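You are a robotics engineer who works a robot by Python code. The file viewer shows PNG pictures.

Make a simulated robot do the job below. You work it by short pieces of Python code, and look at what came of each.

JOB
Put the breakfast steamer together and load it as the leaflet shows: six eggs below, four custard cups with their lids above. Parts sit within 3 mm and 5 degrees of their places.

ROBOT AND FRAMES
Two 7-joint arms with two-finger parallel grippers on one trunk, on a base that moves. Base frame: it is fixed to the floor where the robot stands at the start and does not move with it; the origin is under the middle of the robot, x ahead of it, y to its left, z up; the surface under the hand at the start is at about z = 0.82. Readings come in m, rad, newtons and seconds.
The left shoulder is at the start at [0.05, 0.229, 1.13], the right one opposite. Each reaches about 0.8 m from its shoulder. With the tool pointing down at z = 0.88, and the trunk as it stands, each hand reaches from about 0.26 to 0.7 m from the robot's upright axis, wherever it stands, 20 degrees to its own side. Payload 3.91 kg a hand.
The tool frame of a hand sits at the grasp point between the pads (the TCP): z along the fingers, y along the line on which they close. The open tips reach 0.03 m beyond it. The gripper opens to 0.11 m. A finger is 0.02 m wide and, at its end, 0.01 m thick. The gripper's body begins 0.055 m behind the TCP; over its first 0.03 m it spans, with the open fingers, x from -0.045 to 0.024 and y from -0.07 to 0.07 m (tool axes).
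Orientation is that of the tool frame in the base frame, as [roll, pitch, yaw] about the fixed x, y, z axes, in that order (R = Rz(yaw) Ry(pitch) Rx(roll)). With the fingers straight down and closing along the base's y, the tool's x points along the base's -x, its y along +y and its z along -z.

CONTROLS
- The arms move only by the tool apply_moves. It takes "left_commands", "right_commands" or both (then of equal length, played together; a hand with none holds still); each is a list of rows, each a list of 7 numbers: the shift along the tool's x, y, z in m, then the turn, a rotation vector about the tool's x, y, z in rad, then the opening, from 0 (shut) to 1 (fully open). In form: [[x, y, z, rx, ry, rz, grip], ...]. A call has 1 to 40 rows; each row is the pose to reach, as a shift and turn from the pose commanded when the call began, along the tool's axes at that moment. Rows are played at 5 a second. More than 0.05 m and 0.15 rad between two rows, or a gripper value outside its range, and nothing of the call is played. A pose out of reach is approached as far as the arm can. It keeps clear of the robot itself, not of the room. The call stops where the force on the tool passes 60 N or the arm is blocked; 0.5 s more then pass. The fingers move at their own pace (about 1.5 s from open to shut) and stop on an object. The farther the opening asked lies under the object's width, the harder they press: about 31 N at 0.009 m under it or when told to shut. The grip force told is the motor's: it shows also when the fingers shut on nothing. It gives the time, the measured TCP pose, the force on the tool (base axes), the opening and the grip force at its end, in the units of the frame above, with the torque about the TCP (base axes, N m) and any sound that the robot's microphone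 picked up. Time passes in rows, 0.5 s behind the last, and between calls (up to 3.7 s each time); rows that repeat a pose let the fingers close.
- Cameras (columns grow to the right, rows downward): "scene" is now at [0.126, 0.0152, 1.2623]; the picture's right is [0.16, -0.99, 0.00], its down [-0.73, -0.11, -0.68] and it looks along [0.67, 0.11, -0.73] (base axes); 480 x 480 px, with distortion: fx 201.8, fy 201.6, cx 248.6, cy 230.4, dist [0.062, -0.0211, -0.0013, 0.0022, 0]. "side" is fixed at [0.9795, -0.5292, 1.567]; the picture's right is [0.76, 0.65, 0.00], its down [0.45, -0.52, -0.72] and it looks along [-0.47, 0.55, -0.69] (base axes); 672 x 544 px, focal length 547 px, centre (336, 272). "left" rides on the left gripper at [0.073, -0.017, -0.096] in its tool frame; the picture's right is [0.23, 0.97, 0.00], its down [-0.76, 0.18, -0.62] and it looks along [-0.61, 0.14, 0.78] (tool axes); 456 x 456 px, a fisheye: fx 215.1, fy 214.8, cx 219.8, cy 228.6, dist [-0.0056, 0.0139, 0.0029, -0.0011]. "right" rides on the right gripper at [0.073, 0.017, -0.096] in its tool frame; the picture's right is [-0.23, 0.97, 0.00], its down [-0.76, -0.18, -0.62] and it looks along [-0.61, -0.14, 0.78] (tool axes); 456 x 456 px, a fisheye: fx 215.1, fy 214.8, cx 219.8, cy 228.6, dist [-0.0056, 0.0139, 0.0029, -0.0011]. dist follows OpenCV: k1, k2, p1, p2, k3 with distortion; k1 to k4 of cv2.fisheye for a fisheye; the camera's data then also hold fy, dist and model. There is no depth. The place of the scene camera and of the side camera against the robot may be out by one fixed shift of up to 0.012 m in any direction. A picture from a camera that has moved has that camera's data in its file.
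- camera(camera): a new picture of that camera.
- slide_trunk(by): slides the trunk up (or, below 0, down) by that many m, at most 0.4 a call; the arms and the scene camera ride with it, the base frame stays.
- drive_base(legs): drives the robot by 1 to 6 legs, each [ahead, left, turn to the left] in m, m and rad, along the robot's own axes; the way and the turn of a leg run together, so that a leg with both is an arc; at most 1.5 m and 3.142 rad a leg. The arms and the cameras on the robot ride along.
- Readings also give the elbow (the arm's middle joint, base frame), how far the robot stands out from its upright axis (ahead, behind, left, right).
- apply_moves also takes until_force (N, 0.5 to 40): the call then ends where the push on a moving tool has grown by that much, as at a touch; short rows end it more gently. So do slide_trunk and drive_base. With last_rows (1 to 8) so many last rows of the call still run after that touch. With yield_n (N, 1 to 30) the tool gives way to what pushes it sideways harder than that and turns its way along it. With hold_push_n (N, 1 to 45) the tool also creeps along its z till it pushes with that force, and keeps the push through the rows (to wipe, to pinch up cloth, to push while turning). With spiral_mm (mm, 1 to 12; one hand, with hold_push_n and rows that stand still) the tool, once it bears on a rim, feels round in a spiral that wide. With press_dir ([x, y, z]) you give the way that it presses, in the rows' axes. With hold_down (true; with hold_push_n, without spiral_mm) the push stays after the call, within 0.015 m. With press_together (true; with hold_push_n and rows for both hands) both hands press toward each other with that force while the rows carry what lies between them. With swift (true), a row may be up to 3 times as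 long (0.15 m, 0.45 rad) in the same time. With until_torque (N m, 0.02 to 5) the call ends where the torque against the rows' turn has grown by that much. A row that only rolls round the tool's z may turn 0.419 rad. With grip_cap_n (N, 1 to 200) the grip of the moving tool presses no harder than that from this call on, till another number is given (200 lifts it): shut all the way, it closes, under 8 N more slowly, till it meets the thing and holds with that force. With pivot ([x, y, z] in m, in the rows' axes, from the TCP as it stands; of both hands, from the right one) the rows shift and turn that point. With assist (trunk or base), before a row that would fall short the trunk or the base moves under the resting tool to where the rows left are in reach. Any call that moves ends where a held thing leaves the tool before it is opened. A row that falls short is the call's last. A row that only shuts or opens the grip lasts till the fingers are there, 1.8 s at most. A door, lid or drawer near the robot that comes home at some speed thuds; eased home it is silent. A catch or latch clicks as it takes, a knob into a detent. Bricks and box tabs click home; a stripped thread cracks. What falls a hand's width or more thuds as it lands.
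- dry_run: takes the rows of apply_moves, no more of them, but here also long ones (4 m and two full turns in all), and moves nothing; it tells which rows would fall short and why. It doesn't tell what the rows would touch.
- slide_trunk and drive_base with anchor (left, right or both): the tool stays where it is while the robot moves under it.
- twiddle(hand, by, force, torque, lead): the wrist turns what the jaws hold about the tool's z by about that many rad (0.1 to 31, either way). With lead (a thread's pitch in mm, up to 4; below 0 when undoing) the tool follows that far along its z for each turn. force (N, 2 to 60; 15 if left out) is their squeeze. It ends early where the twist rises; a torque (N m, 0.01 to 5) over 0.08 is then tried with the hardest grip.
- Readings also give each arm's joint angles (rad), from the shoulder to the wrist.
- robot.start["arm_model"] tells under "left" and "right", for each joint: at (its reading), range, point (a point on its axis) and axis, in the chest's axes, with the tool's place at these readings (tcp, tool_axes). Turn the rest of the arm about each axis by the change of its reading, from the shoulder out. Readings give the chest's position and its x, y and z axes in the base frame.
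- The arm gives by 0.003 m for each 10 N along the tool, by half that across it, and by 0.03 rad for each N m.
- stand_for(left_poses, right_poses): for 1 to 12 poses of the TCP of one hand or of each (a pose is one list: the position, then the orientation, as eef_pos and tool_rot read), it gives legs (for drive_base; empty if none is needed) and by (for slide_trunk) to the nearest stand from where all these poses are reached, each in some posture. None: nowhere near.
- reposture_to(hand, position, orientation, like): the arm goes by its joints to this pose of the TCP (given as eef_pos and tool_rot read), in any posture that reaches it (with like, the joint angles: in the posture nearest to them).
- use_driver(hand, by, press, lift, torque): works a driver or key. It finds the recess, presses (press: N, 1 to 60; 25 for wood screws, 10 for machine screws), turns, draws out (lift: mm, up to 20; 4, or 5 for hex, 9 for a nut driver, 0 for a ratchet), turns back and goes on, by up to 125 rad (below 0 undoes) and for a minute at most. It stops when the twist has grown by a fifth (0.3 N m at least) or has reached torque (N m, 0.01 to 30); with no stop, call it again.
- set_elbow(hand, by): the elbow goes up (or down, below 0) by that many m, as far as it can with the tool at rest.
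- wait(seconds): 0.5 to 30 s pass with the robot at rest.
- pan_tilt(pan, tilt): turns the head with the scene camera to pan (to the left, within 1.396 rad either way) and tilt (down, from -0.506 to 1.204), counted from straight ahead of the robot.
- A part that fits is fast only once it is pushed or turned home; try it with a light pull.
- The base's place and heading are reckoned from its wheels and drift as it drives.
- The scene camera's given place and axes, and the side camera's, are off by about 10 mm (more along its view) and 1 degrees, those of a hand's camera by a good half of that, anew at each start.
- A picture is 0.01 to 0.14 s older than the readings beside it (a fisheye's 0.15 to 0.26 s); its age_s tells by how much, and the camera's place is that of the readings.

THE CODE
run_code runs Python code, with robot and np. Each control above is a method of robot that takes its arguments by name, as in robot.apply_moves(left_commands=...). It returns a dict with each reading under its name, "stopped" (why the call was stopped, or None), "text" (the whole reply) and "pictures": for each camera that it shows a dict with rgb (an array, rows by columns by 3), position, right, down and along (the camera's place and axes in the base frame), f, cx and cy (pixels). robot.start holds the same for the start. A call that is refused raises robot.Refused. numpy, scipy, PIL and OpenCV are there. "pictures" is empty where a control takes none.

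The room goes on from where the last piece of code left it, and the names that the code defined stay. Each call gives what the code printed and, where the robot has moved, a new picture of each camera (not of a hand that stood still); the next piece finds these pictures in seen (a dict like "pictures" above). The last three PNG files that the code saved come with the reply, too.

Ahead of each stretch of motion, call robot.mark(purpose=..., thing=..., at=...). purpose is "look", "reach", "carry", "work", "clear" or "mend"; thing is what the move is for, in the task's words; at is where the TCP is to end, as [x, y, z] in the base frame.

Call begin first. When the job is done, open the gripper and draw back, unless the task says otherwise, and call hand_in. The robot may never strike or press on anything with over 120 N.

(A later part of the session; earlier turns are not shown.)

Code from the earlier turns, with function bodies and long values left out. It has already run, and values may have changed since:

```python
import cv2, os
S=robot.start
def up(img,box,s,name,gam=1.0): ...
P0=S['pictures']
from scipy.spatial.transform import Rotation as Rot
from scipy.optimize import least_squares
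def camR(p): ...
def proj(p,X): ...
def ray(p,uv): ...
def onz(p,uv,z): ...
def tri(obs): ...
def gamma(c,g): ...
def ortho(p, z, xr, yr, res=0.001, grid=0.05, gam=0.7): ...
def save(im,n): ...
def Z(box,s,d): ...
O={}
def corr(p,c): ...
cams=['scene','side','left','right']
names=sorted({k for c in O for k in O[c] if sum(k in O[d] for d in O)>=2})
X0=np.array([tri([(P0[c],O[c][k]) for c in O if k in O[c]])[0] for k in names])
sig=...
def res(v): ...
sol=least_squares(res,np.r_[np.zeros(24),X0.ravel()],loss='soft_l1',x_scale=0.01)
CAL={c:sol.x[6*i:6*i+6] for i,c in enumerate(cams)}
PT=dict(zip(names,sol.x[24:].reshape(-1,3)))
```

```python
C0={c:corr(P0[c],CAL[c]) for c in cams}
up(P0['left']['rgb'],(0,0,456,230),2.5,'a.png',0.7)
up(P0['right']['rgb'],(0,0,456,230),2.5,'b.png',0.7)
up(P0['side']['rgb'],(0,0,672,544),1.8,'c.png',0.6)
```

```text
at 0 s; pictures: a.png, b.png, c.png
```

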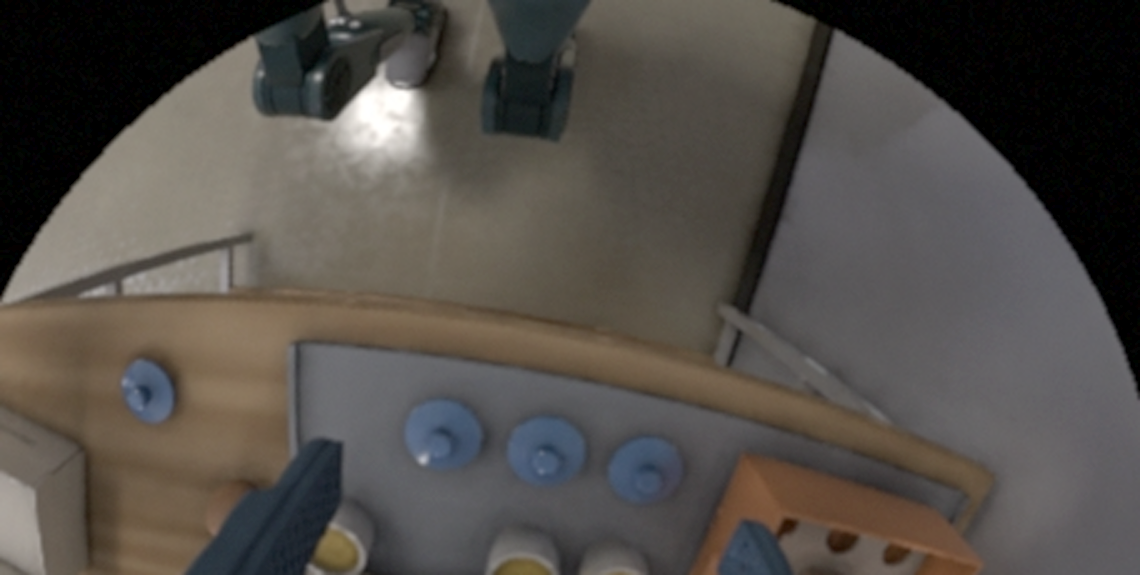

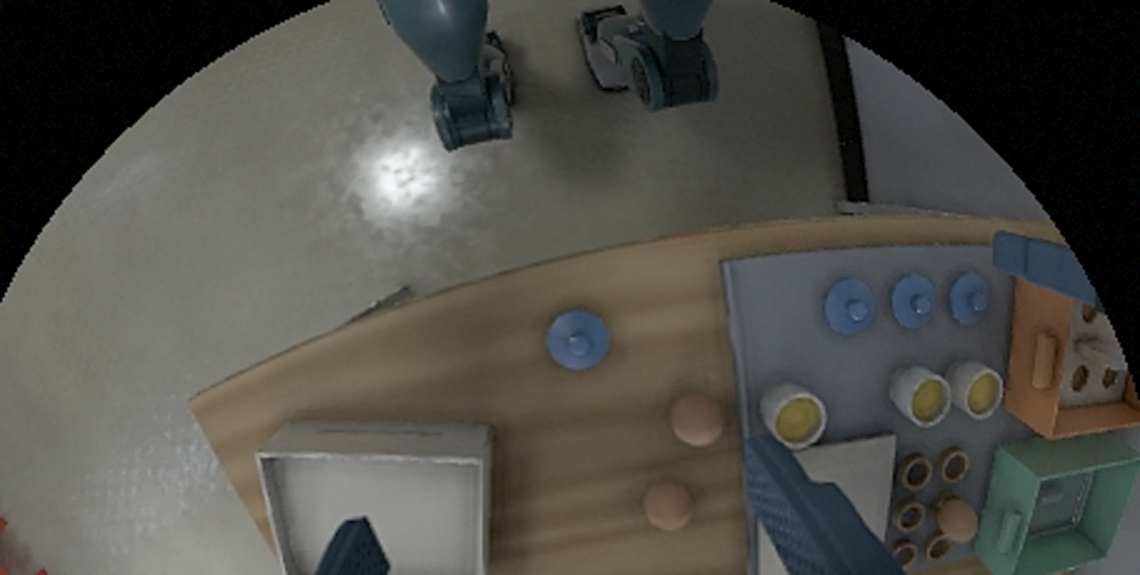

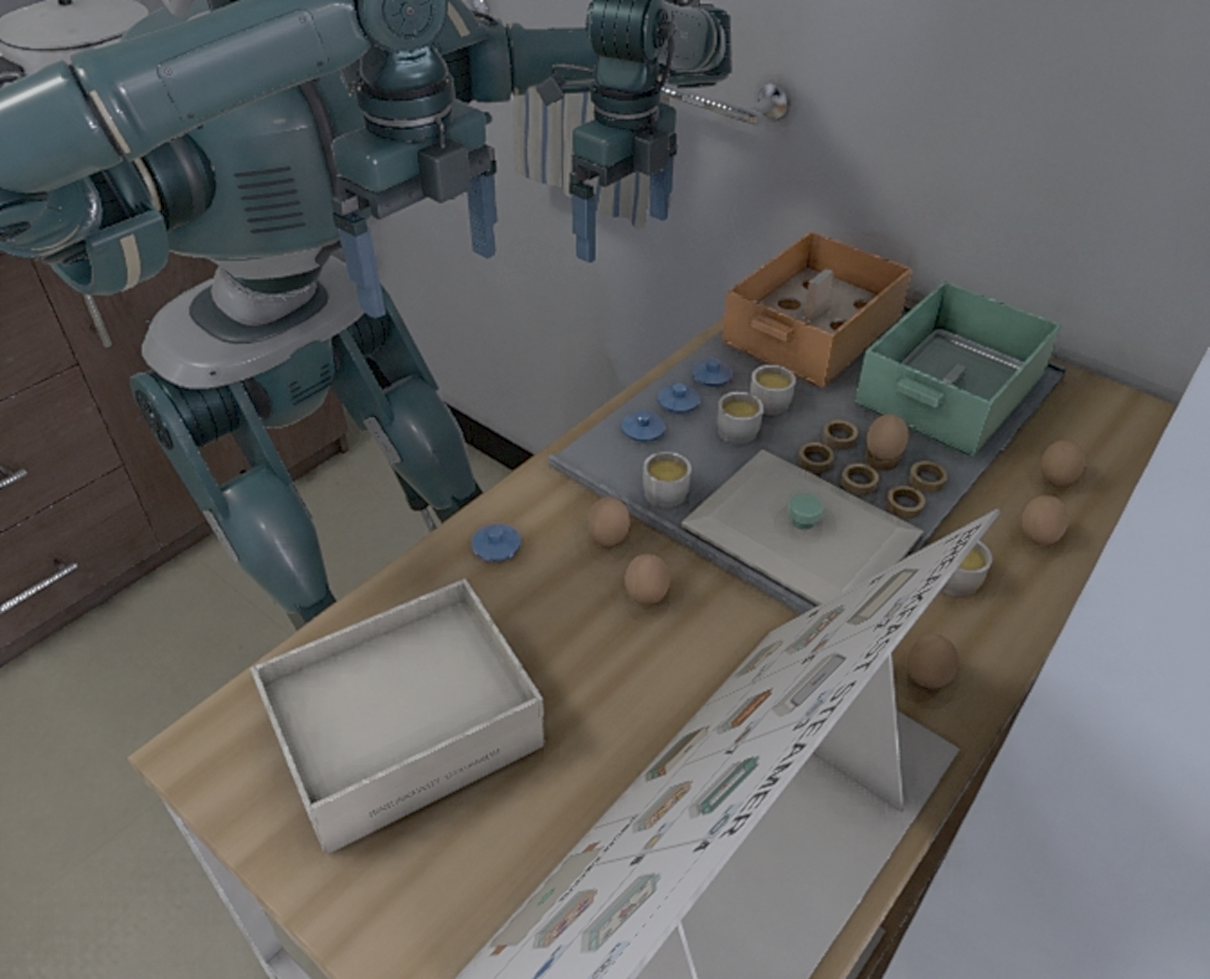

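```python
def zz(box,s,v): return np.array([box[0]+(v[0]+.5)/s-.5,box[1]+(v[1]+.5)/s-.5])
L=lambda v:(C0['left'],zz((0,0),2.5,v)); Rr=lambda v:(C0['right'],zz((0,0),2.5,v)); Sd=lambda v:(C0['side'],zz((0,0),1.8,v))
print('knee L',tri([L((525,135)),Rr((682,105))]))
print('knee R',tri([L((292,118)),Rr((480,145))]))
print('leg L foot',tri([L((722,308)),Rr((840,207))]))
print('leg R foot',tri([L((250,237)),Rr((407,289))]))
print('table nl',onz(C0['left'],zz((0,0),2.5,(995,475)),0.822),'nr',onz(C0['right'],zz((0,0),2.5,(190,402)),0.822), onz(C0['side'],zz((0,0),1.8,(130,758)),0.822))
print('table fl',onz(C0['side'],zz((0,0),1.8,(1175,403)),0.822),onz(C0['side'],zz((0,0),1.8,(830,975)),0.822))
for v in [(815,22),(745,270)]: print('wall foot',onz(C0['left'],zz((0,0),2.5,v),0.0))
for v in [(818,22),(846,200)]: print('wall foot',onz(C0['right'],zz((0,0),2.5,v),0.0))
def ony(p,uv,y):
    d=ray(p,uv); return p['position']+d*(y-p['position'][1])/d[1]
print('rail',ony(*Sd((772,100)),0.64),ony(*Sd((755,120)),0.58),ony(*Sd((520,90)),0.58),ony(*Sd((640,220)),0.58))
print('leaflet tl',tri([Sd((998,511)),(C0['scene'],zz((270,85),6,(124,55)))]))
print('leaflet br',onz(C0['scene'],zz((270,85),6,(860,712)),0.822), 'stand',onz(*Sd((958,750)),0.822),onz(*Sd((903,806)),0.822))
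print('side wall corner top?',ray(*Sd((1208,347))),ray(*Sd((880,970))))
AM=S['arm_model']
def fk(h,q,links=False):
    m=AM[h]; R=np.eye(3); t=np.zeros(3); pts=[]; ax=[]
    for i in range(7):
        p=np.array(m['point'][i]); a=np.array(m['axis'][i]); a=a/np.linalg.norm(a)
        pts.append(R@p+t); ax.append(R@a)
        Ri=Rot.from_rotvec(a*(q[i]-m['at'][i])).as_matrix()
        t=t+R@(p-Ri@p); R=R@Ri
    P=R@np.array(m['tcp'])+t; RT=R@np.array(m['tool_axes']).T
    return (P,RT,np.array(pts),np.array(ax)) if links else (P,RT)
print(fk('left',S['left_joint angles'],True))
print(fk('right',S['right_joint angles'],True))
```

```text
knee L (array([0.2019, 0.1414, 0.4324]), [array([-0. ,  0.3]), array([-0.1, -0.3])])
knee R (array([ 0.2102, -0.1456,  0.4637]), [array([0. , 0.4]), array([-0.1, -0.3])])
leg L foot (array([0.3975, 0.5929, 0.0094]), [array([-0. ,  0.1]), array([-0. , -0.1])])
leg R foot (array([ 0.4169, -0.4279,  0.0345]), [array([-0. , -0.4]), array([0.2, 0.4])])
table nl [0.3527 0.6042 0.822 ] nr [ 0.3819 -0.4498  0.822 ] [ 0.386  -0.4567  0.822 ]
table fl [0.8834 0.6218 0.822 ] [ 0.9247 -0.2151  0.822 ]
wall foot [-0.2987  0.5979  0.    ]
wall foot [0.2992 0.6169 0.    ]
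wall foot [-0.0591  0.6145  0.    ]
wall foot [0.3816 0.6165 0.    ]
rail [0.2615 0.64   1.0129] [0.2759 0.58   1.0082] [-0.1747  0.58    0.9291] [0.0825 0.58   0.7915]
leaflet tl (array([0.8664, 0.0178, 1.0804]), [array([-0.1,  0.2]), array([-0.1, -0.1])])
leaflet br [ 0.729  -0.4071  0.822 ] stand [0.9082 0.0147 0.822 ] [ 0.8987 -0.0627  0.822 ]
side wall corner top? [-0.0701  0.8653 -0.4964] [-0.037   0.4129 -0.91  ]
(array([ 0.3606,  0.2088, -0.0712]), array([[-1.    , -0.0014,  0.0011],
       [-0.0014,  1.    ,  0.0004],
       [-0.0011,  0.0004, -1.    ]]), array([[ 0.05  ,  0.1646,  0.    ],
       [ 0.05  ,  0.229 ,  0.    ],
       [ 0.1061,  0.3031, -0.0009],
       [ 0.2518,  0.4652,  0.0055],
       [ 0.2987,  0.3885,  0.0446],
       [ 0.3604,  0.2087,  0.1188],
       [ 0.3605,  0.2087,  0.0638]]), array([[ 0.    , -1.    ,  0.    ],
       [ 0.0158,  0.    ,  0.9999],
       [-0.604 , -0.7969,  0.0095],
       [ 0.3301, -0.2611, -0.9071],
       [-0.3025,  0.881 , -0.3637],
       [-0.9457, -0.3251, -0.0011],
       [-0.0011, -0.0004,  1.    ]]))
(array([ 0.4069, -0.0913,  0.03  ]), array([[-1.    ,  0.0021,  0.0001],
       [ 0.0021,  1.    ,  0.0004],
       [-0.0001,  0.0004, -1.    ]]), array([[ 0.05  , -0.1646,  0.    ],
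       [ 0.05  , -0.229 ,  0.    ],
       [ 0.119 , -0.2733,  0.044 ],
       [ 0.2882, -0.359 ,  0.1513],
       [ 0.3367, -0.2787,  0.18  ],
       [ 0.4069, -0.0914,  0.22  ],
       [ 0.4069, -0.0914,  0.165 ]]), array([[ 0.    , -1.    ,  0.    ],
       [ 0.5373,  0.    , -0.8434],
       [ 0.7418, -0.4759,  0.4726],
       [-0.5295,  0.0169,  0.8482],
       [ 0.3439,  0.9182,  0.1964],
       [-0.9365,  0.3507,  0.0001],
       [ 0.0001,  0.0004, -1.    ]]))
at 0 s; pictures: none, as the robot has not moved
```

```python
def look(p,X,half=0.04,n=200,gam=0.7,upv=(0,0,1)):
    # virtual pinhole view aimed at X
    X=np.asarray(X,float); a=X-p['position']; a/=np.linalg.norm(a)
    r=np.cross(a,upv); r/=np.linalg.norm(r); d=np.cross(a,r)
    g=np.linspace(-half,half,n); U,V=np.meshgrid(g,g)
    uv=np.nan_to_num(proj(p,X+U[...,None]*r+V[...,None]*d),nan=-10).astype(np.float32)
    return gamma(cv2.remap(p['rgb'],uv[...,0],uv[...,1],cv2.INTER_CUBIC),gam)
rows=[]
for c in cams:
    rows.append(np.hstack([look(C0[c],PT['E%d'%i]) for i in range(1,7)]))
save(np.vstack(rows),'a.png')
for z in [0.1,0.2,0.3,0.4,0.5]:
    print(z,onz(C0['scene'],np.array([349,338.]),z),onz(C0['scene'],np.array([165,311.]),z))
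```

```text
0.1 [ 0.5257 -0.4199  0.1   ] [0.4957 0.579  0.1   ]
0.2 [ 0.492  -0.3825  0.2   ] [0.4647 0.5305 0.2   ]
0.3 [ 0.4583 -0.345   0.3   ] [0.4336 0.482  0.3   ]
0.4 [ 0.4247 -0.3075  0.4   ] [0.4025 0.4335 0.4   ]
0.5 [ 0.391  -0.2701  0.5   ] [0.3714 0.3849 0.5   ]
at 0 s; pictures: a.png
```

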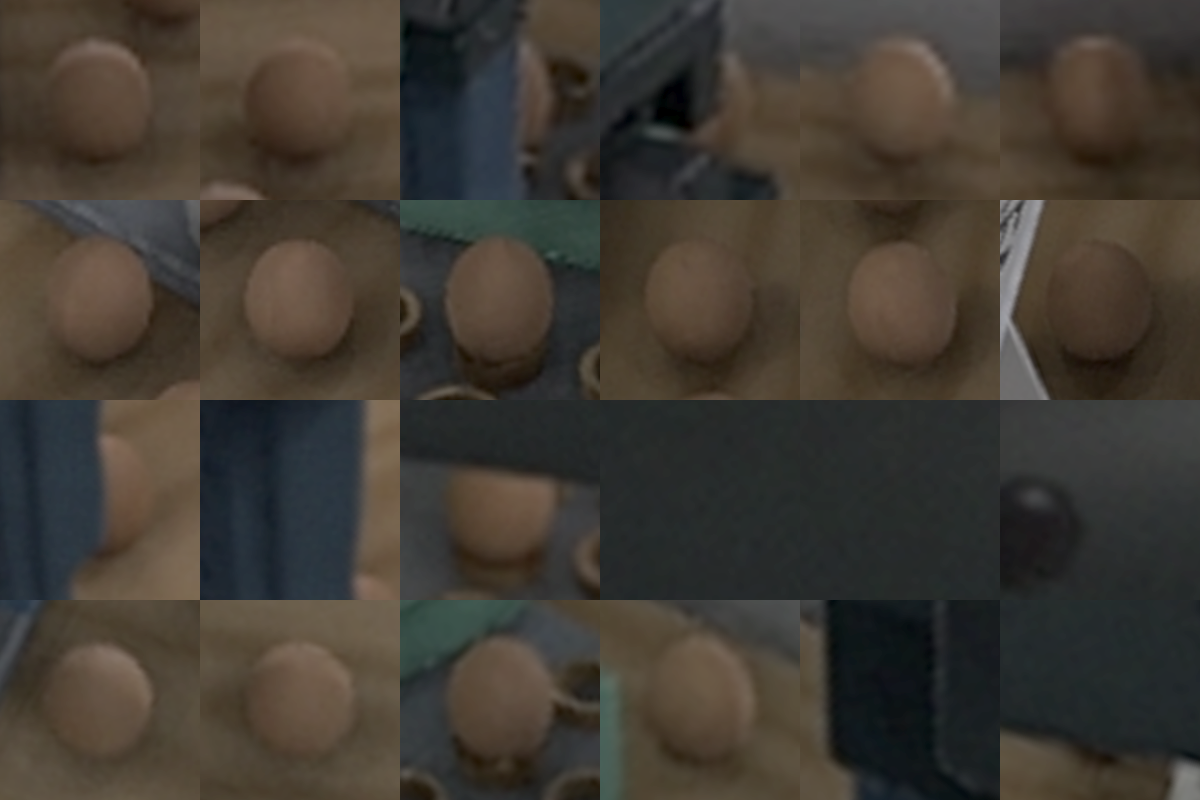

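```python
def orthoy(p,y,xr,zr,res=0.001,gam=0.6):
    xs=np.arange(xr[0],xr[1],res); zs=np.arange(zr[1],zr[0],-res)
    Xg,Zg=np.meshgrid(xs,zs); P=np.stack([Xg,np.full_like(Xg,y),Zg],-1)
    uv=np.nan_to_num(proj(p,P),nan=-10).astype(np.float32)
    im=gamma(cv2.remap(p['rgb'],uv[...,0],uv[...,1],cv2.INTER_CUBIC),gam).copy()
    for x in np.arange(np.ceil(xr[0]/.1)*.1,xr[1],.1):
        c=int((x-xr[0])/res); cv2.line(im,(c,0),(c,im.shape[0]),(200,200,0),1); cv2.putText(im,'%.1f'%x,(c+2,12),0,.4,(255,255,0),1)
    for z in np.arange(np.ceil(zr[0]/.1)*.1,zr[1],.1):
        r=int((zr[1]-z)/res); cv2.line(im,(0,r),(im.shape[1],r),(200,200,0),1); cv2.putText(im,'%.1f'%z,(2,r-2),0,.4,(255,255,0),1)
    return im
save(np.hstack([orthoy(C0['side'],y,(-0.2,0.3),(0.35,1.25)) for y in (-0.13,0.0,0.13)]),'a.png')
up(P0['scene']['rgb'],(40,230,480,400),3,'b.png',0.55)
```

```text
at 0 s; pictures: a.png, b.png
```

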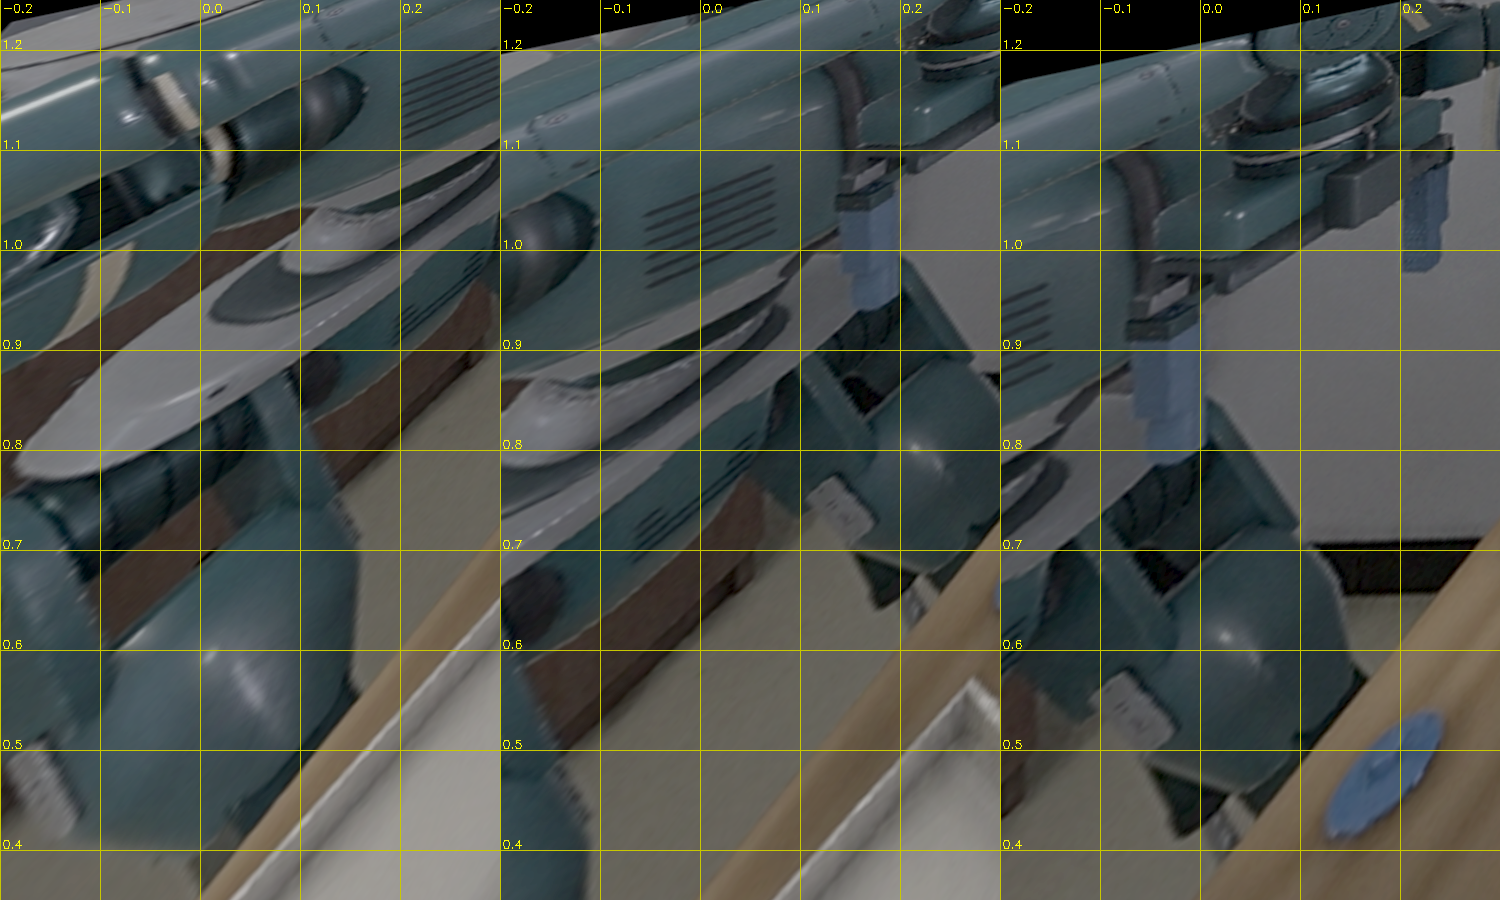

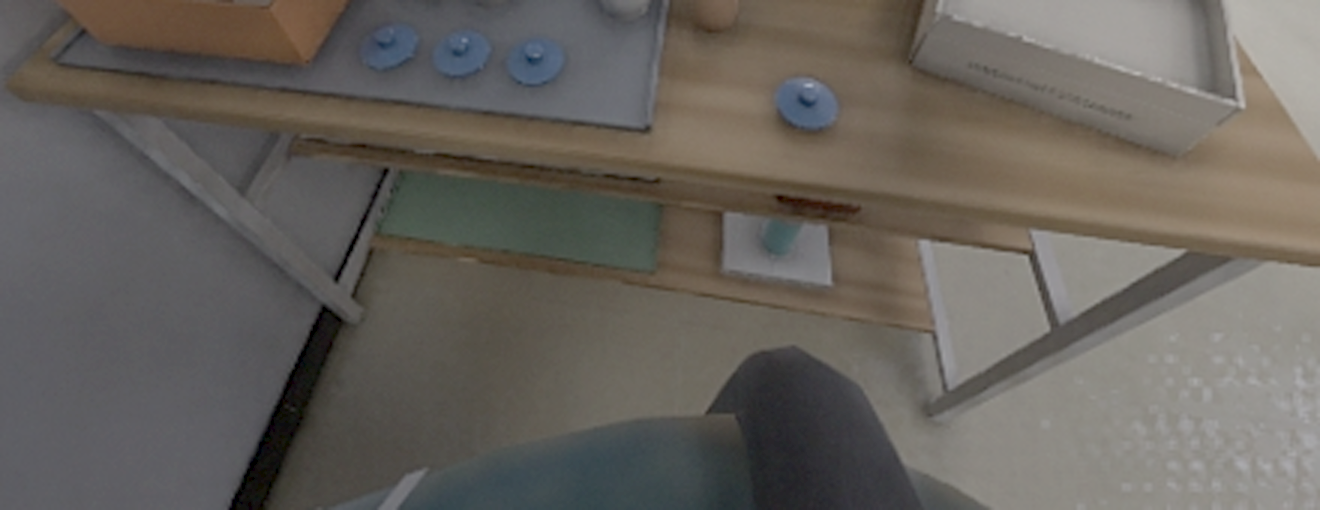

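```python
def rotm(a,t):
    t=np.asarray(t,float); K=np.array([[0,-a[2],a[1]],[a[2],0,-a[0]],[-a[1],a[0],0]])
    return np.eye(3)+np.sin(t)[...,None,None]*K+(1-np.cos(t))[...,None,None]*(K@K)
def unit(v): v=np.asarray(v,float); return v/np.linalg.norm(v,axis=-1,keepdims=True)
def ang_about(a,u,v):
    u=u-(u@a)[...,None]*a; v=v-(v@a)[...,None]*a
    return np.arctan2(np.cross(u,v)@a,(u*v).sum(-1))
def dec3(R,a1,a2,a3,sg):
    w=R@a3; c=w@a1
    A=a1@a3-(a1@a2)*(a2@a3); B=a1@np.cross(a2,a3); Cc=c-(a1@a2)*(a2@a3)
    d2=np.arctan2(B,A)+sg*np.arccos(np.clip(Cc/np.hypot(A,B),-1,1))
    R2=rotm(a2,d2); d1=ang_about(a1,R2@a3,w); R12=rotm(a1,d1)@R2
    R3=np.swapaxes(R12,-1,-2)@R; d3=ang_about(a3,np.broadcast_to(a2,w.shape),R3@a2)
    return np.stack([d1,d2,d3],-1)
ARM={}
for h in AM:
    m=AM[h]; p=np.array(m['point']); a=unit(m['axis']); at=np.array(m['at']); rg=np.array(m['range'])
    q4=np.linspace(rg[3,0],rg[3,1],400); Wq=p[3]+rotm(a[3],q4-at[3])@(p[5]-p[3]); dd=np.linalg.norm(Wq-p[1],axis=1)
    i0=dd.argmax(); ARM[h]=dict(p=p,a=a,at=at,rg=rg,q4=q4[i0:][::-1],dd=dd[i0:][::-1],R0=np.array(m['tool_axes']).T)
    print(h,dd.max(),q4[i0],dd[-1])
PSI=np.radians(np.arange(-180,180,4.))
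def ik_all(h,P,R):
    A=ARM[h];p,a,at,rg=A['p'],A['a'],A['at'],A['rg']
    W=P-0.19*R[:,2]; d=np.linalg.norm(W-p[1])
    if d>A['dd'][-1] or d<A['dd'][0]: return None
    q4=np.interp(d,A['dd'],A['q4']); R4=rotm(a[3],q4-at[3]); w0=unit(p[3]+R4@(p[5]-p[3])-p[1]); u=unit(W-p[1])
    ax=np.cross(w0,u); R0=rotm(unit(ax),np.arctan2(np.linalg.norm(ax),w0@u)); Rs=rotm(u,PSI)@R0
    El=p[1]+Rs@(p[3]-p[1]); Rw=np.swapaxes(Rs@R4,-1,-2)@R@A['R0'].T
    Q=[];E=[]
    for s1 in (1,-1):
        qa=dec3(Rs,a[0],a[1],a[2],s1)+at[:3]
        for s2 in (1,-1):
            qb=dec3(Rw,a[4],a[5],a[6],s2)+at[4:]
            Q.append(np.c_[qa,np.full(len(PSI),q4),qb]);E.append(El)
    Q=np.vstack(Q);E=np.vstack(E); mid=rg.mean(1); Q=(Q-mid+np.pi)%(2*np.pi)-np.pi+mid
    mg=np.minimum(Q-rg[:,0],rg[:,1]-Q)
    return Q,E,mg,W
def Rz(t): return rotm(np.array([0,0,1.]),t)
RD=np.diag([-1.,1,-1])
def Rtool(yaw,tilt=0.,az=0.):
    # fingers down, turned by yaw (deg) from the start pose; tips leaning by tilt toward azimuth az
    az=np.radians(az); return rotm(np.array([np.sin(az),-np.cos(az),0]),np.radians(tilt))@Rz(np.radians(yaw))@RD
def body_clear(X):
    c=np.array([0.02,0,-0.05]); hs=np.array([0.09,0.11,0.25]); return np.linalg.norm(np.maximum(np.abs(X-c)-hs,0),axis=-1)-0.04
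def feas(h,stand,P,R,ret=False):
    x,y,th,zc=stand; Rb=Rz(np.radians(th)); Pc=Rb.T@(np.array(P)-[x,y,zc]); Rc=Rb.T@R
    o=ik_all(h,Pc,Rc)
    if o is None: return -1
    Q,E,mg,W=o; Sh=ARM[h]['p'][1]
    ts=np.linspace(0,1,5)[:,None,None]
    pts=np.concatenate([Sh+(E-Sh)*(0.6+0.4*ts),E+(W-E)*ts]); cl=body_clear(pts).min(0)-0.05
    cl=np.minimum(cl,body_clear(Pc-0.1*Rc[:,2])-0.08)
    Ew=E@Rb.T+[x,y,zc]
    sc=np.minimum(np.minimum(mg.min(1),cl*8),np.minimum((0.53-Ew[:,1])*8,(Ew[:,2]-1.0)*8))
    sg=-1 if h=='left' else 1
    sc=np.where(Q[:,5]*sg>0,sc,-1)
    i=sc.argmax()
    return (sc[i],Q[i],Ew[i]) if ret else sc[i]
print(feas('left',(0,0,0,1.13),S['left_eef_pos'],Rtool(0),True))
print(feas('right',(0,0,0,1.13),S['right_eef_pos'],Rtool(0),True))
def poses(sg):
    y0=90*sg
    return dict(drip=((0.672,0.46,0.88),Rtool(y0+1.6)),dripU=((0.672,0.46,1.0),Rtool(y0+1.6)),dripP=((0.538,-0.282,0.92),Rtool(y0-18)),dripPU=((0.538,-0.282,1.04),Rtool(y0-18)),
     gN=((0.598,0.455,0.91),Rtool(y0+1.6)),gNP=((0.469,-0.26,0.97),Rtool(y0-18)),gFP=((0.607,-0.304,0.97),Rtool(y0-18)),rack=((0.479,0.454,0.9),Rtool(y0+1.6)),rackU=((0.479,0.454,1.02),Rtool(y0+1.6)))
for st in [(0.15,-0.1,0,1.13),(0.2,-0.1,0,1.13),(0.18,-0.1,-15,1.13),(0.15,-0.08,-30,1.13),(0.15,-0.15,-15,1.13)]:
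    print(st)
    for sg in (1,-1): print('  ',sg,{k:round(float(feas('left',st,*v)),2) for k,v in poses(sg).items()})
    sh=np.array(st[:2])+(Rz(np.radians(st[2]))@[0.05,0.229,0])[:2]
    print('  dist',{k:round(float(np.linalg.norm(PT[k][:2]-sh)),3) for k in ['E4','E5','E6','E3','L4']},sh)
```

```text
left 0.6113918622193856 0.12808142857142857 0.22677327122716956
right 0.6114056382432914 0.12808142857142857 0.22671623866734483
(np.float64(0.39189999921619156), array([ 2.1674,  0.9558, -1.8396,  2.1214,  1.9746, -1.5912,  1.1232]), array([0.214 , 0.4711, 1.2349]))
(np.float64(0.4888150339614299), array([ 2.4665,  0.4231, -2.0277,  1.6613, -0.7798,  1.5183, -2.1195]), array([ 0.2382, -0.34  ,  1.3509]))
(0.15, -0.1, 0, 1.13)
   1 {'drip': 0.65, 'dripU': 0.54, 'dripP': 0.09, 'dripPU': 0.08, 'gN': 0.58, 'gNP': 0.12, 'gFP': -0.12, 'rack': 0.77, 'rackU': 0.57}
   -1 {'drip': 0.64, 'dripU': 0.53, 'dripP': 0.09, 'dripPU': 0.08, 'gN': 0.58, 'gNP': 0.17, 'gFP': -0.12, 'rack': 0.77, 'rackU': 0.57}
  dist {'E4': 0.687, 'E5': 0.674, 'E6': 0.655, 'E3': 0.5, 'L4': 0.317} [0.2   0.129]
(0.2, -0.1, 0, 1.13)
   1 {'drip': 0.66, 'dripU': 0.57, 'dripP': 0.1, 'dripPU': 0.1, 'gN': 0.62, 'gNP': 0.04, 'gFP': -0.02, 'rack': 0.66, 'rackU': 0.53}
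   -1 {'drip': 0.66, 'dripU': 0.42, 'dripP': 0.1, 'dripPU': 0.1, 'gN': 0.62, 'gNP': 0.15, 'gFP': -0.02, 'rack': 0.66, 'rackU': 0.53}
  dist {'E4': 0.641, 'E5': 0.626, 'E6': 0.605, 'E3': 0.454, 'L4': 0.281} [0.25  0.129]
(0.18, -0.1, -15, 1.13)
   1 {'drip': 0.81, 'dripU': 0.68, 'dripP': 0.18, 'dripPU': 0.24, 'gN': 0.74, 'gNP': 0.07, 'gFP': 0.3, 'rack': 0.65, 'rackU': 0.68}
   -1 {'drip': 0.81, 'dripU': 0.62, 'dripP': 0.42, 'dripPU': 0.42, 'gN': 0.69, 'gNP': 0.43, 'gFP': 0.35, 'rack': 0.35, 'rackU': 0.31}
  dist {'E4': 0.617, 'E5': 0.597, 'E6': 0.566, 'E3': 0.428, 'L4': 0.241} [0.2876 0.1083]
(0.15, -0.08, -30, 1.13)
   1 {'drip': 0.73, 'dripU': 0.68, 'dripP': 0.13, 'dripPU': 0.25, 'gN': 0.82, 'gNP': 0.15, 'gFP': 0.28, 'rack': 0.67, 'rackU': 0.7}
   -1 {'drip': 0.67, 'dripU': 0.55, 'dripP': 0.67, 'dripPU': 0.62, 'gN': 0.4, 'gNP': 0.62, 'gFP': 0.63, 'rack': 0.34, 'rackU': 0.32}
  dist {'E4': 0.606, 'E5': 0.583, 'E6': 0.545, 'E3': 0.417, 'L4': 0.217} [0.3078 0.0933]
(0.15, -0.15, -15, 1.13)
   1 {'drip': 0.66, 'dripU': 0.58, 'dripP': 0.24, 'dripPU': 0.36, 'gN': 0.75, 'gNP': 0.19, 'gFP': 0.4, 'rack': 0.78, 'rackU': 0.72}
   -1 {'drip': 0.64, 'dripU': 0.57, 'dripP': 0.58, 'dripPU': 0.56, 'gN': 0.75, 'gNP': 0.6, 'gFP': 0.51, 'rack': 0.48, 'rackU': 0.42}
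  dist {'E4': 0.667, 'E5': 0.642, 'E6': 0.594, 'E3': 0.478, 'L4': 0.228} [0.2576 0.0583]
at 0 s; pictures: none, as the robot has not moved
```

```python
for uv in [(290,150),(1030,250),(372,243),(932,330)]:
    print([ony(C0['scene'],zz((40,230),3,uv),y).round(3) for y in ((0.55,0.58) if uv[0]<500 else (-0.39,-0.42))])
PT['CD']=onz(C0['scene'],zz((40,140),4,(778,112)),0.86); print(PT['CD'])
items={k:(PT[k][0],PT[k][1],0.865) for k in ['E1','E2','E3','E4','E5','E6','CA','CB','CC','CD','L1','L2','L3','L4','KG']}
items.update(egg=(0.538,-0.282,0.95),eggU=(0.538,-0.282,1.05),cup=(0.538,-0.282,1.02),cupU=(0.538,-0.282,1.12))
def best(h,st,P,yaws=(-90,-45,0,45,90)):
    return max((round(float(feas(h,st,P,Rtool(y))),2),y) for y in yaws)
for st in [(0.15,-0.06,-25),(0.16,-0.06,-30),(0.17,-0.08,-20),(0.1,-0.1,-20)]:
    print(st)
    for zc in (1.13,1.2,1.28):
        print(' ',zc,'L',{k:best('left',(*st,zc),v)[0] for k,v in items.items()})
    print('   R',{k:best('right',(*st,1.2),v)[0] for k,v in items.items()})
```

```text
[array([0.468, 0.55 , 0.516]), array([0.487, 0.58 , 0.474])]
[array([ 0.488, -0.39 ,  0.521]), array([ 0.514, -0.42 ,  0.466])]
[array([0.473, 0.55 , 0.176]), array([0.492, 0.58 , 0.115])]
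[array([ 0.488, -0.39 ,  0.193]), array([ 0.514, -0.42 ,  0.113])]
[0.8064 0.1922 0.86  ]
(0.15, -0.06, -25)
  1.13 L {'E1': 0.15, 'E2': 0.47, 'E3': 0.77, 'E4': 0.28, 'E5': 0.61, 'E6': 0.66, 'CA': 0.24, 'CB': 0.13, 'CC': 0.08, 'CD': 0.67, 'L1': 0.02, 'L2': -1.0, 'L3': -1.0, 'L4': 0.13, 'KG': 0.59, 'egg': 0.53, 'eggU': 0.5, 'cup': 0.51, 'cupU': 0.46}
  1.2 L {'E1': 0.25, 'E2': 0.55, 'E3': 0.85, 'E4': -1.0, 'E5': 0.4, 'E6': 0.73, 'CA': 0.34, 'CB': 0.23, 'CC': 0.18, 'CD': 0.8, 'L1': 0.13, 'L2': 0.01, 'L3': -1.0, 'L4': 0.23, 'KG': 0.67, 'egg': 0.53, 'eggU': 0.53, 'cup': 0.53, 'cupU': 0.5}
  1.28 L {'E1': 0.43, 'E2': 0.71, 'E3': 1.01, 'E4': -1.0, 'E5': -1.0, 'E6': 0.36, 'CA': 0.51, 'CB': 0.41, 'CC': 0.37, 'CD': 0.88, 'L1': 0.32, 'L2': 0.21, 'L3': 0.16, 'L4': 0.33, 'KG': 0.83, 'egg': 0.51, 'eggU': 0.53, 'cup': 0.53, 'cupU': 0.53}
   R {'E1': -0.02, 'E2': -0.1, 'E3': -1.0, 'E4': -1.0, 'E5': -1.0, 'E6': -1.0, 'CA': -1.0, 'CB': -1.0, 'CC': -0.37, 'CD': -1.0, 'L1': -1.0, 'L2': -1.0, 'L3': -0.48, 'L4': 0.32, 'KG': -1.0, 'egg': 0.69, 'eggU': 0.65, 'cup': 0.65, 'cupU': 0.62}
(0.16, -0.06, -30)
  1.13 L {'E1': 0.05, 'E2': 0.36, 'E3': 0.69, 'E4': 0.6, 'E5': 0.68, 'E6': 0.68, 'CA': 0.2, 'CB': 0.07, 'CC': -1.0, 'CD': 0.67, 'L1': 0.0, 'L2': -1.0, 'L3': -1.0, 'L4': 0.04, 'KG': 0.49, 'egg': 0.63, 'eggU': 0.6, 'cup': 0.6, 'cupU': 0.53}
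  1.2 L {'E1': 0.16, 'E2': 0.45, 'E3': 0.77, 'E4': 0.38, 'E5': 0.69, 'E6': 0.78, 'CA': 0.3, 'CB': 0.18, 'CC': 0.1, 'CD': 0.83, 'L1': 0.12, 'L2': -1.0, 'L3': -1.0, 'L4': 0.15, 'KG': 0.58, 'egg': 0.63, 'eggU': 0.61, 'cup': 0.63, 'cupU': 0.6}
  1.28 L {'E1': 0.35, 'E2': 0.61, 'E3': 0.93, 'E4': -1.0, 'E5': 0.26, 'E6': 0.73, 'CA': 0.47, 'CB': 0.36, 'CC': 0.29, 'CD': 0.96, 'L1': 0.31, 'L2': 0.19, 'L3': 0.12, 'L4': 0.18, 'KG': 0.74, 'egg': 0.62, 'eggU': 0.62, 'cup': 0.63, 'cupU': 0.61}
   R {'E1': -0.09, 'E2': -0.2, 'E3': -1.0, 'E4': -1.0, 'E5': -1.0, 'E6': -1.0, 'CA': -1.0, 'CB': -1.0, 'CC': -0.45, 'CD': -1.0, 'L1': -1.0, 'L2': -1.0, 'L3': -0.56, 'L4': 0.18, 'KG': -1.0, 'egg': 0.65, 'eggU': 0.63, 'cup': 0.64, 'cupU': 0.61}
(0.17, -0.08, -20)
  1.13 L {'E1': 0.13, 'E2': 0.44, 'E3': 0.77, 'E4': 0.24, 'E5': 0.62, 'E6': 0.66, 'CA': 0.25, 'CB': 0.13, 'CC': 0.06, 'CD': 0.66, 'L1': 0.04, 'L2': -1.0, 'L3': -1.0, 'L4': 0.1, 'KG': 0.58, 'egg': 0.47, 'eggU': 0.46, 'cup': 0.47, 'cupU': 0.42}
  1.2 L {'E1': 0.23, 'E2': 0.53, 'E3': 0.85, 'E4': -1.0, 'E5': 0.41, 'E6': 0.75, 'CA': 0.35, 'CB': 0.23, 'CC': 0.17, 'CD': 0.8, 'L1': 0.15, 'L2': 0.01, 'L3': -1.0, 'L4': 0.18, 'KG': 0.66, 'egg': 0.47, 'eggU': 0.47, 'cup': 0.47, 'cupU': 0.46}
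  1.28 L {'E1': 0.41, 'E2': 0.69, 'E3': 1.01, 'E4': -1.0, 'E5': -1.0, 'E6': 0.44, 'CA': 0.52, 'CB': 0.41, 'CC': 0.35, 'CD': 0.89, 'L1': 0.33, 'L2': 0.22, 'L3': 0.16, 'L4': 0.19, 'KG': 0.82, 'egg': 0.46, 'eggU': 0.47, 'cup': 0.47, 'cupU': 0.47}
   R {'E1': 0.04, 'E2': 0.01, 'E3': -1.0, 'E4': -1.0, 'E5': -1.0, 'E6': -1.0, 'CA': -1.0, 'CB': -1.0, 'CC': -0.29, 'CD': -1.0, 'L1': -1.0, 'L2': -1.0, 'L3': -0.46, 'L4': 0.18, 'KG': -1.0, 'egg': 0.68, 'eggU': 0.66, 'cup': 0.67, 'cupU': 0.6}
(0.1, -0.1, -20)
  1.13 L {'E1': 0.34, 'E2': 0.67, 'E3': 0.67, 'E4': -1.0, 'E5': -1.0, 'E6': -1.0, 'CA': 0.51, 'CB': 0.39, 'CC': 0.3, 'CD': 0.58, 'L1': 0.26, 'L2': 0.12, 'L3': 0.03, 'L4': 0.22, 'KG': 0.66, 'egg': 0.55, 'eggU': 0.51, 'cup': 0.52, 'cupU': 0.46}
  1.2 L {'E1': 0.43, 'E2': 0.74, 'E3': 0.83, 'E4': -1.0, 'E5': -1.0, 'E6': -1.0, 'CA': 0.6, 'CB': 0.48, 'CC': 0.4, 'CD': 0.36, 'L1': 0.35, 'L2': 0.22, 'L3': 0.14, 'L4': 0.32, 'KG': 0.8, 'egg': 0.55, 'eggU': 0.54, 'cup': 0.55, 'cupU': 0.51}
  1.28 L {'E1': 0.59, 'E2': 0.83, 'E3': 0.99, 'E4': -1.0, 'E5': -1.0, 'E6': -1.0, 'CA': 0.76, 'CB': 0.64, 'CC': 0.56, 'CD': -1.0, 'L1': 0.52, 'L2': 0.4, 'L3': 0.33, 'L4': 0.49, 'KG': 0.93, 'egg': 0.52, 'eggU': 0.55, 'cup': 0.54, 'cupU': 0.54}
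   R {'E1': -0.17, 'E2': -1.0, 'E3': -1.0, 'E4': -1.0, 'E5': -1.0, 'E6': -1.0, 'CA': -1.0, 'CB': -1.0, 'CC': -1.0, 'CD': -1.0, 'L1': -1.0, 'L2': -1.0, 'L3': -1.0, 'L4': 0.26, 'KG': -1.0, 'egg': 0.66, 'eggU': 0.64, 'cup': 0.65, 'cupU': 0.58}
at 0 s; pictures: none, as the robot has not moved
```

```python
VIEWS=[]
def state(r): 
    global ST
    ST={k:v for k,v in r.items() if k not in('pictures','arm_model')}
    return ST
def add_views(pics,tag,st=None):
    st=st or ST
    for c,p in pics.items():
        VIEWS.append(dict(cam=c,p=p,tag=tag,st=st)); print('view',len(VIEWS)-1,c,tag)
state(S); add_views(P0,'start')
robot.mark(purpose='reach',thing='drip tray',at=[0.672,0.46,0.88])
r=robot.drive_base(legs=[[0.1607,-0.0263,-0.436]])
state(r); print(r['text']); print(r['pictures'].keys())
```

```text
view 0 scene start
view 1 right start
view 2 left start
view 3 side start
time: 2.0
left_eef_pos: [0.5655, -0.0266, 1.06]
left_tool_rot: [3.14, 0.0, 2.697]
left_force: [0.1, 0.2, 0.7]
left_torque: [-0.01, 0.0, 0.0]
left_width: 0.1101
left_finger_force: 0.0
left_joint angles: [1.555, 0.922, -1.124, 2.121, 1.799, -1.943, 1.241]
left_elbow: [0.5755, 0.2526, 1.1346]
right_eef_pos: [0.4783, -0.3163, 1.1594]
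right_tool_rot: [3.142, 0.0, 2.698]
right_force: [0.5, 0.0, -0.3]
right_torque: [0.03, -0.01, 0.0]
right_width: 0.1099
right_finger_force: 0.1
right_joint angles: [2.138, 0.496, -1.59, 1.66, -1.045, 1.768, -1.927]
right_elbow: [0.255, -0.5091, 1.2814]
trunk travel left (down, up): [-0.35, 0.153]
robot x, y, heading: [0.1503, -0.0595, -0.445]
stands out: [0.452, 0.295, 0.532, 0.418]
chest position: [0.1495, -0.0595, 1.1304]
chest axes: [[0.9031, -0.4295, -0.0001], [0.4295, 0.9031, 0.0001], [0.0, -0.0002, 1.0]]
head pan, tilt: [0.155, 0.824]
dict_keys([])
at 2 s; pictures: scene, right, left, side
```

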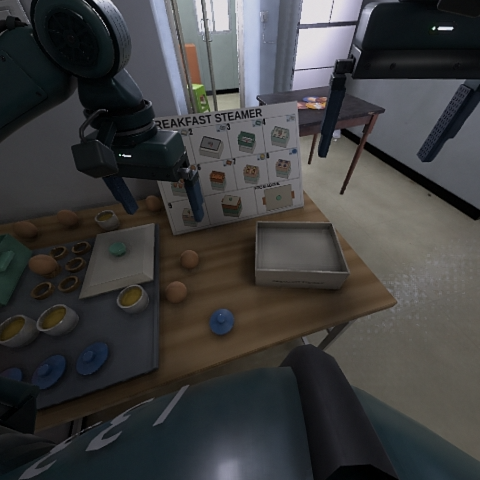

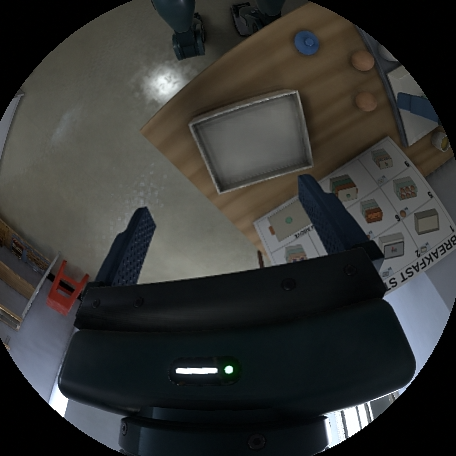

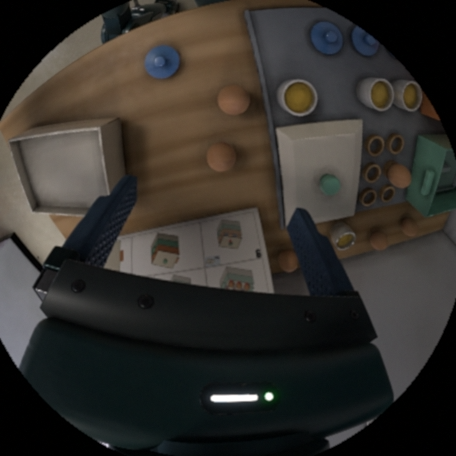

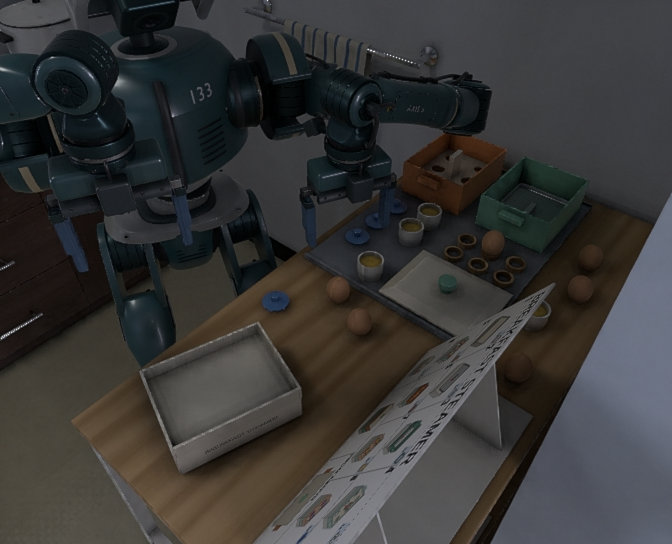

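```python
P1=dict(seen); add_views(P1,'drive')
C1={c:corr(P1[c],CAL[c]) for c in cams}
def plane(p,o,ex,ey,w,h,res,gam=0.8):
    U,V=np.meshgrid(np.arange(0,w,res),np.arange(0,h,res))
    uv=np.nan_to_num(proj(p,o+U[...,None]*ex+V[...,None]*ey),nan=-10).astype(np.float32)
    return gamma(cv2.remap(p['rgb'],uv[...,0],uv[...,1],cv2.INTER_LANCZOS4),gam)
tl=np.array([0.8664,0.0178,1.0804]); bl=np.array([0.727,0.0145,0.82]); ex=unit([0.02,-1,0]); ey=unit(bl-tl)
save(plane(C1['scene'],tl-0.01*ex-0.01*ey,ex,ey,0.45,0.32,0.0004,0.9),'a.png')
save(plane(C1['right'],tl-0.01*ex-0.01*ey,ex,ey,0.45,0.32,0.0004,0.8),'b.png')
save(plane(C1['left'],tl-0.01*ex-0.01*ey,ex,ey,0.45,0.32,0.0004,0.8),'c.png')
print(ST['left_eef_pos'],ST['left_tool_rot'],ST['left_joint angles'])
for h in ['left','right']:
    R=Rot.from_euler('xyz',ST[h+'_tool_rot']).as_matrix(); p=P1[h]
    print(h,R.T@(p['position']-np.array(ST[h+'_eef_pos'])),(R.T@camR(p)).T.round(4))
```

```text
view 4 scene drive
view 5 right drive
view 6 left drive
view 7 side drive
[0.5655, -0.0266, 1.06] [3.14, 0.0, 2.697] [1.555, 0.922, -1.124, 2.121, 1.799, -1.943, 1.241]
left [ 0.0723 -0.0169 -0.0945] [[ 0.2284  0.9736  0.003 ]
 [-0.7617  0.1806 -0.6222]
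 [-0.6063  0.1399  0.7828]]
right [ 0.0728  0.016  -0.0953] [[-0.2297  0.9733 -0.0006]
 [-0.7615 -0.18   -0.6227]
 [-0.6061 -0.1426  0.7825]]
at 2 s; pictures: a.png, b.png, c.png
```

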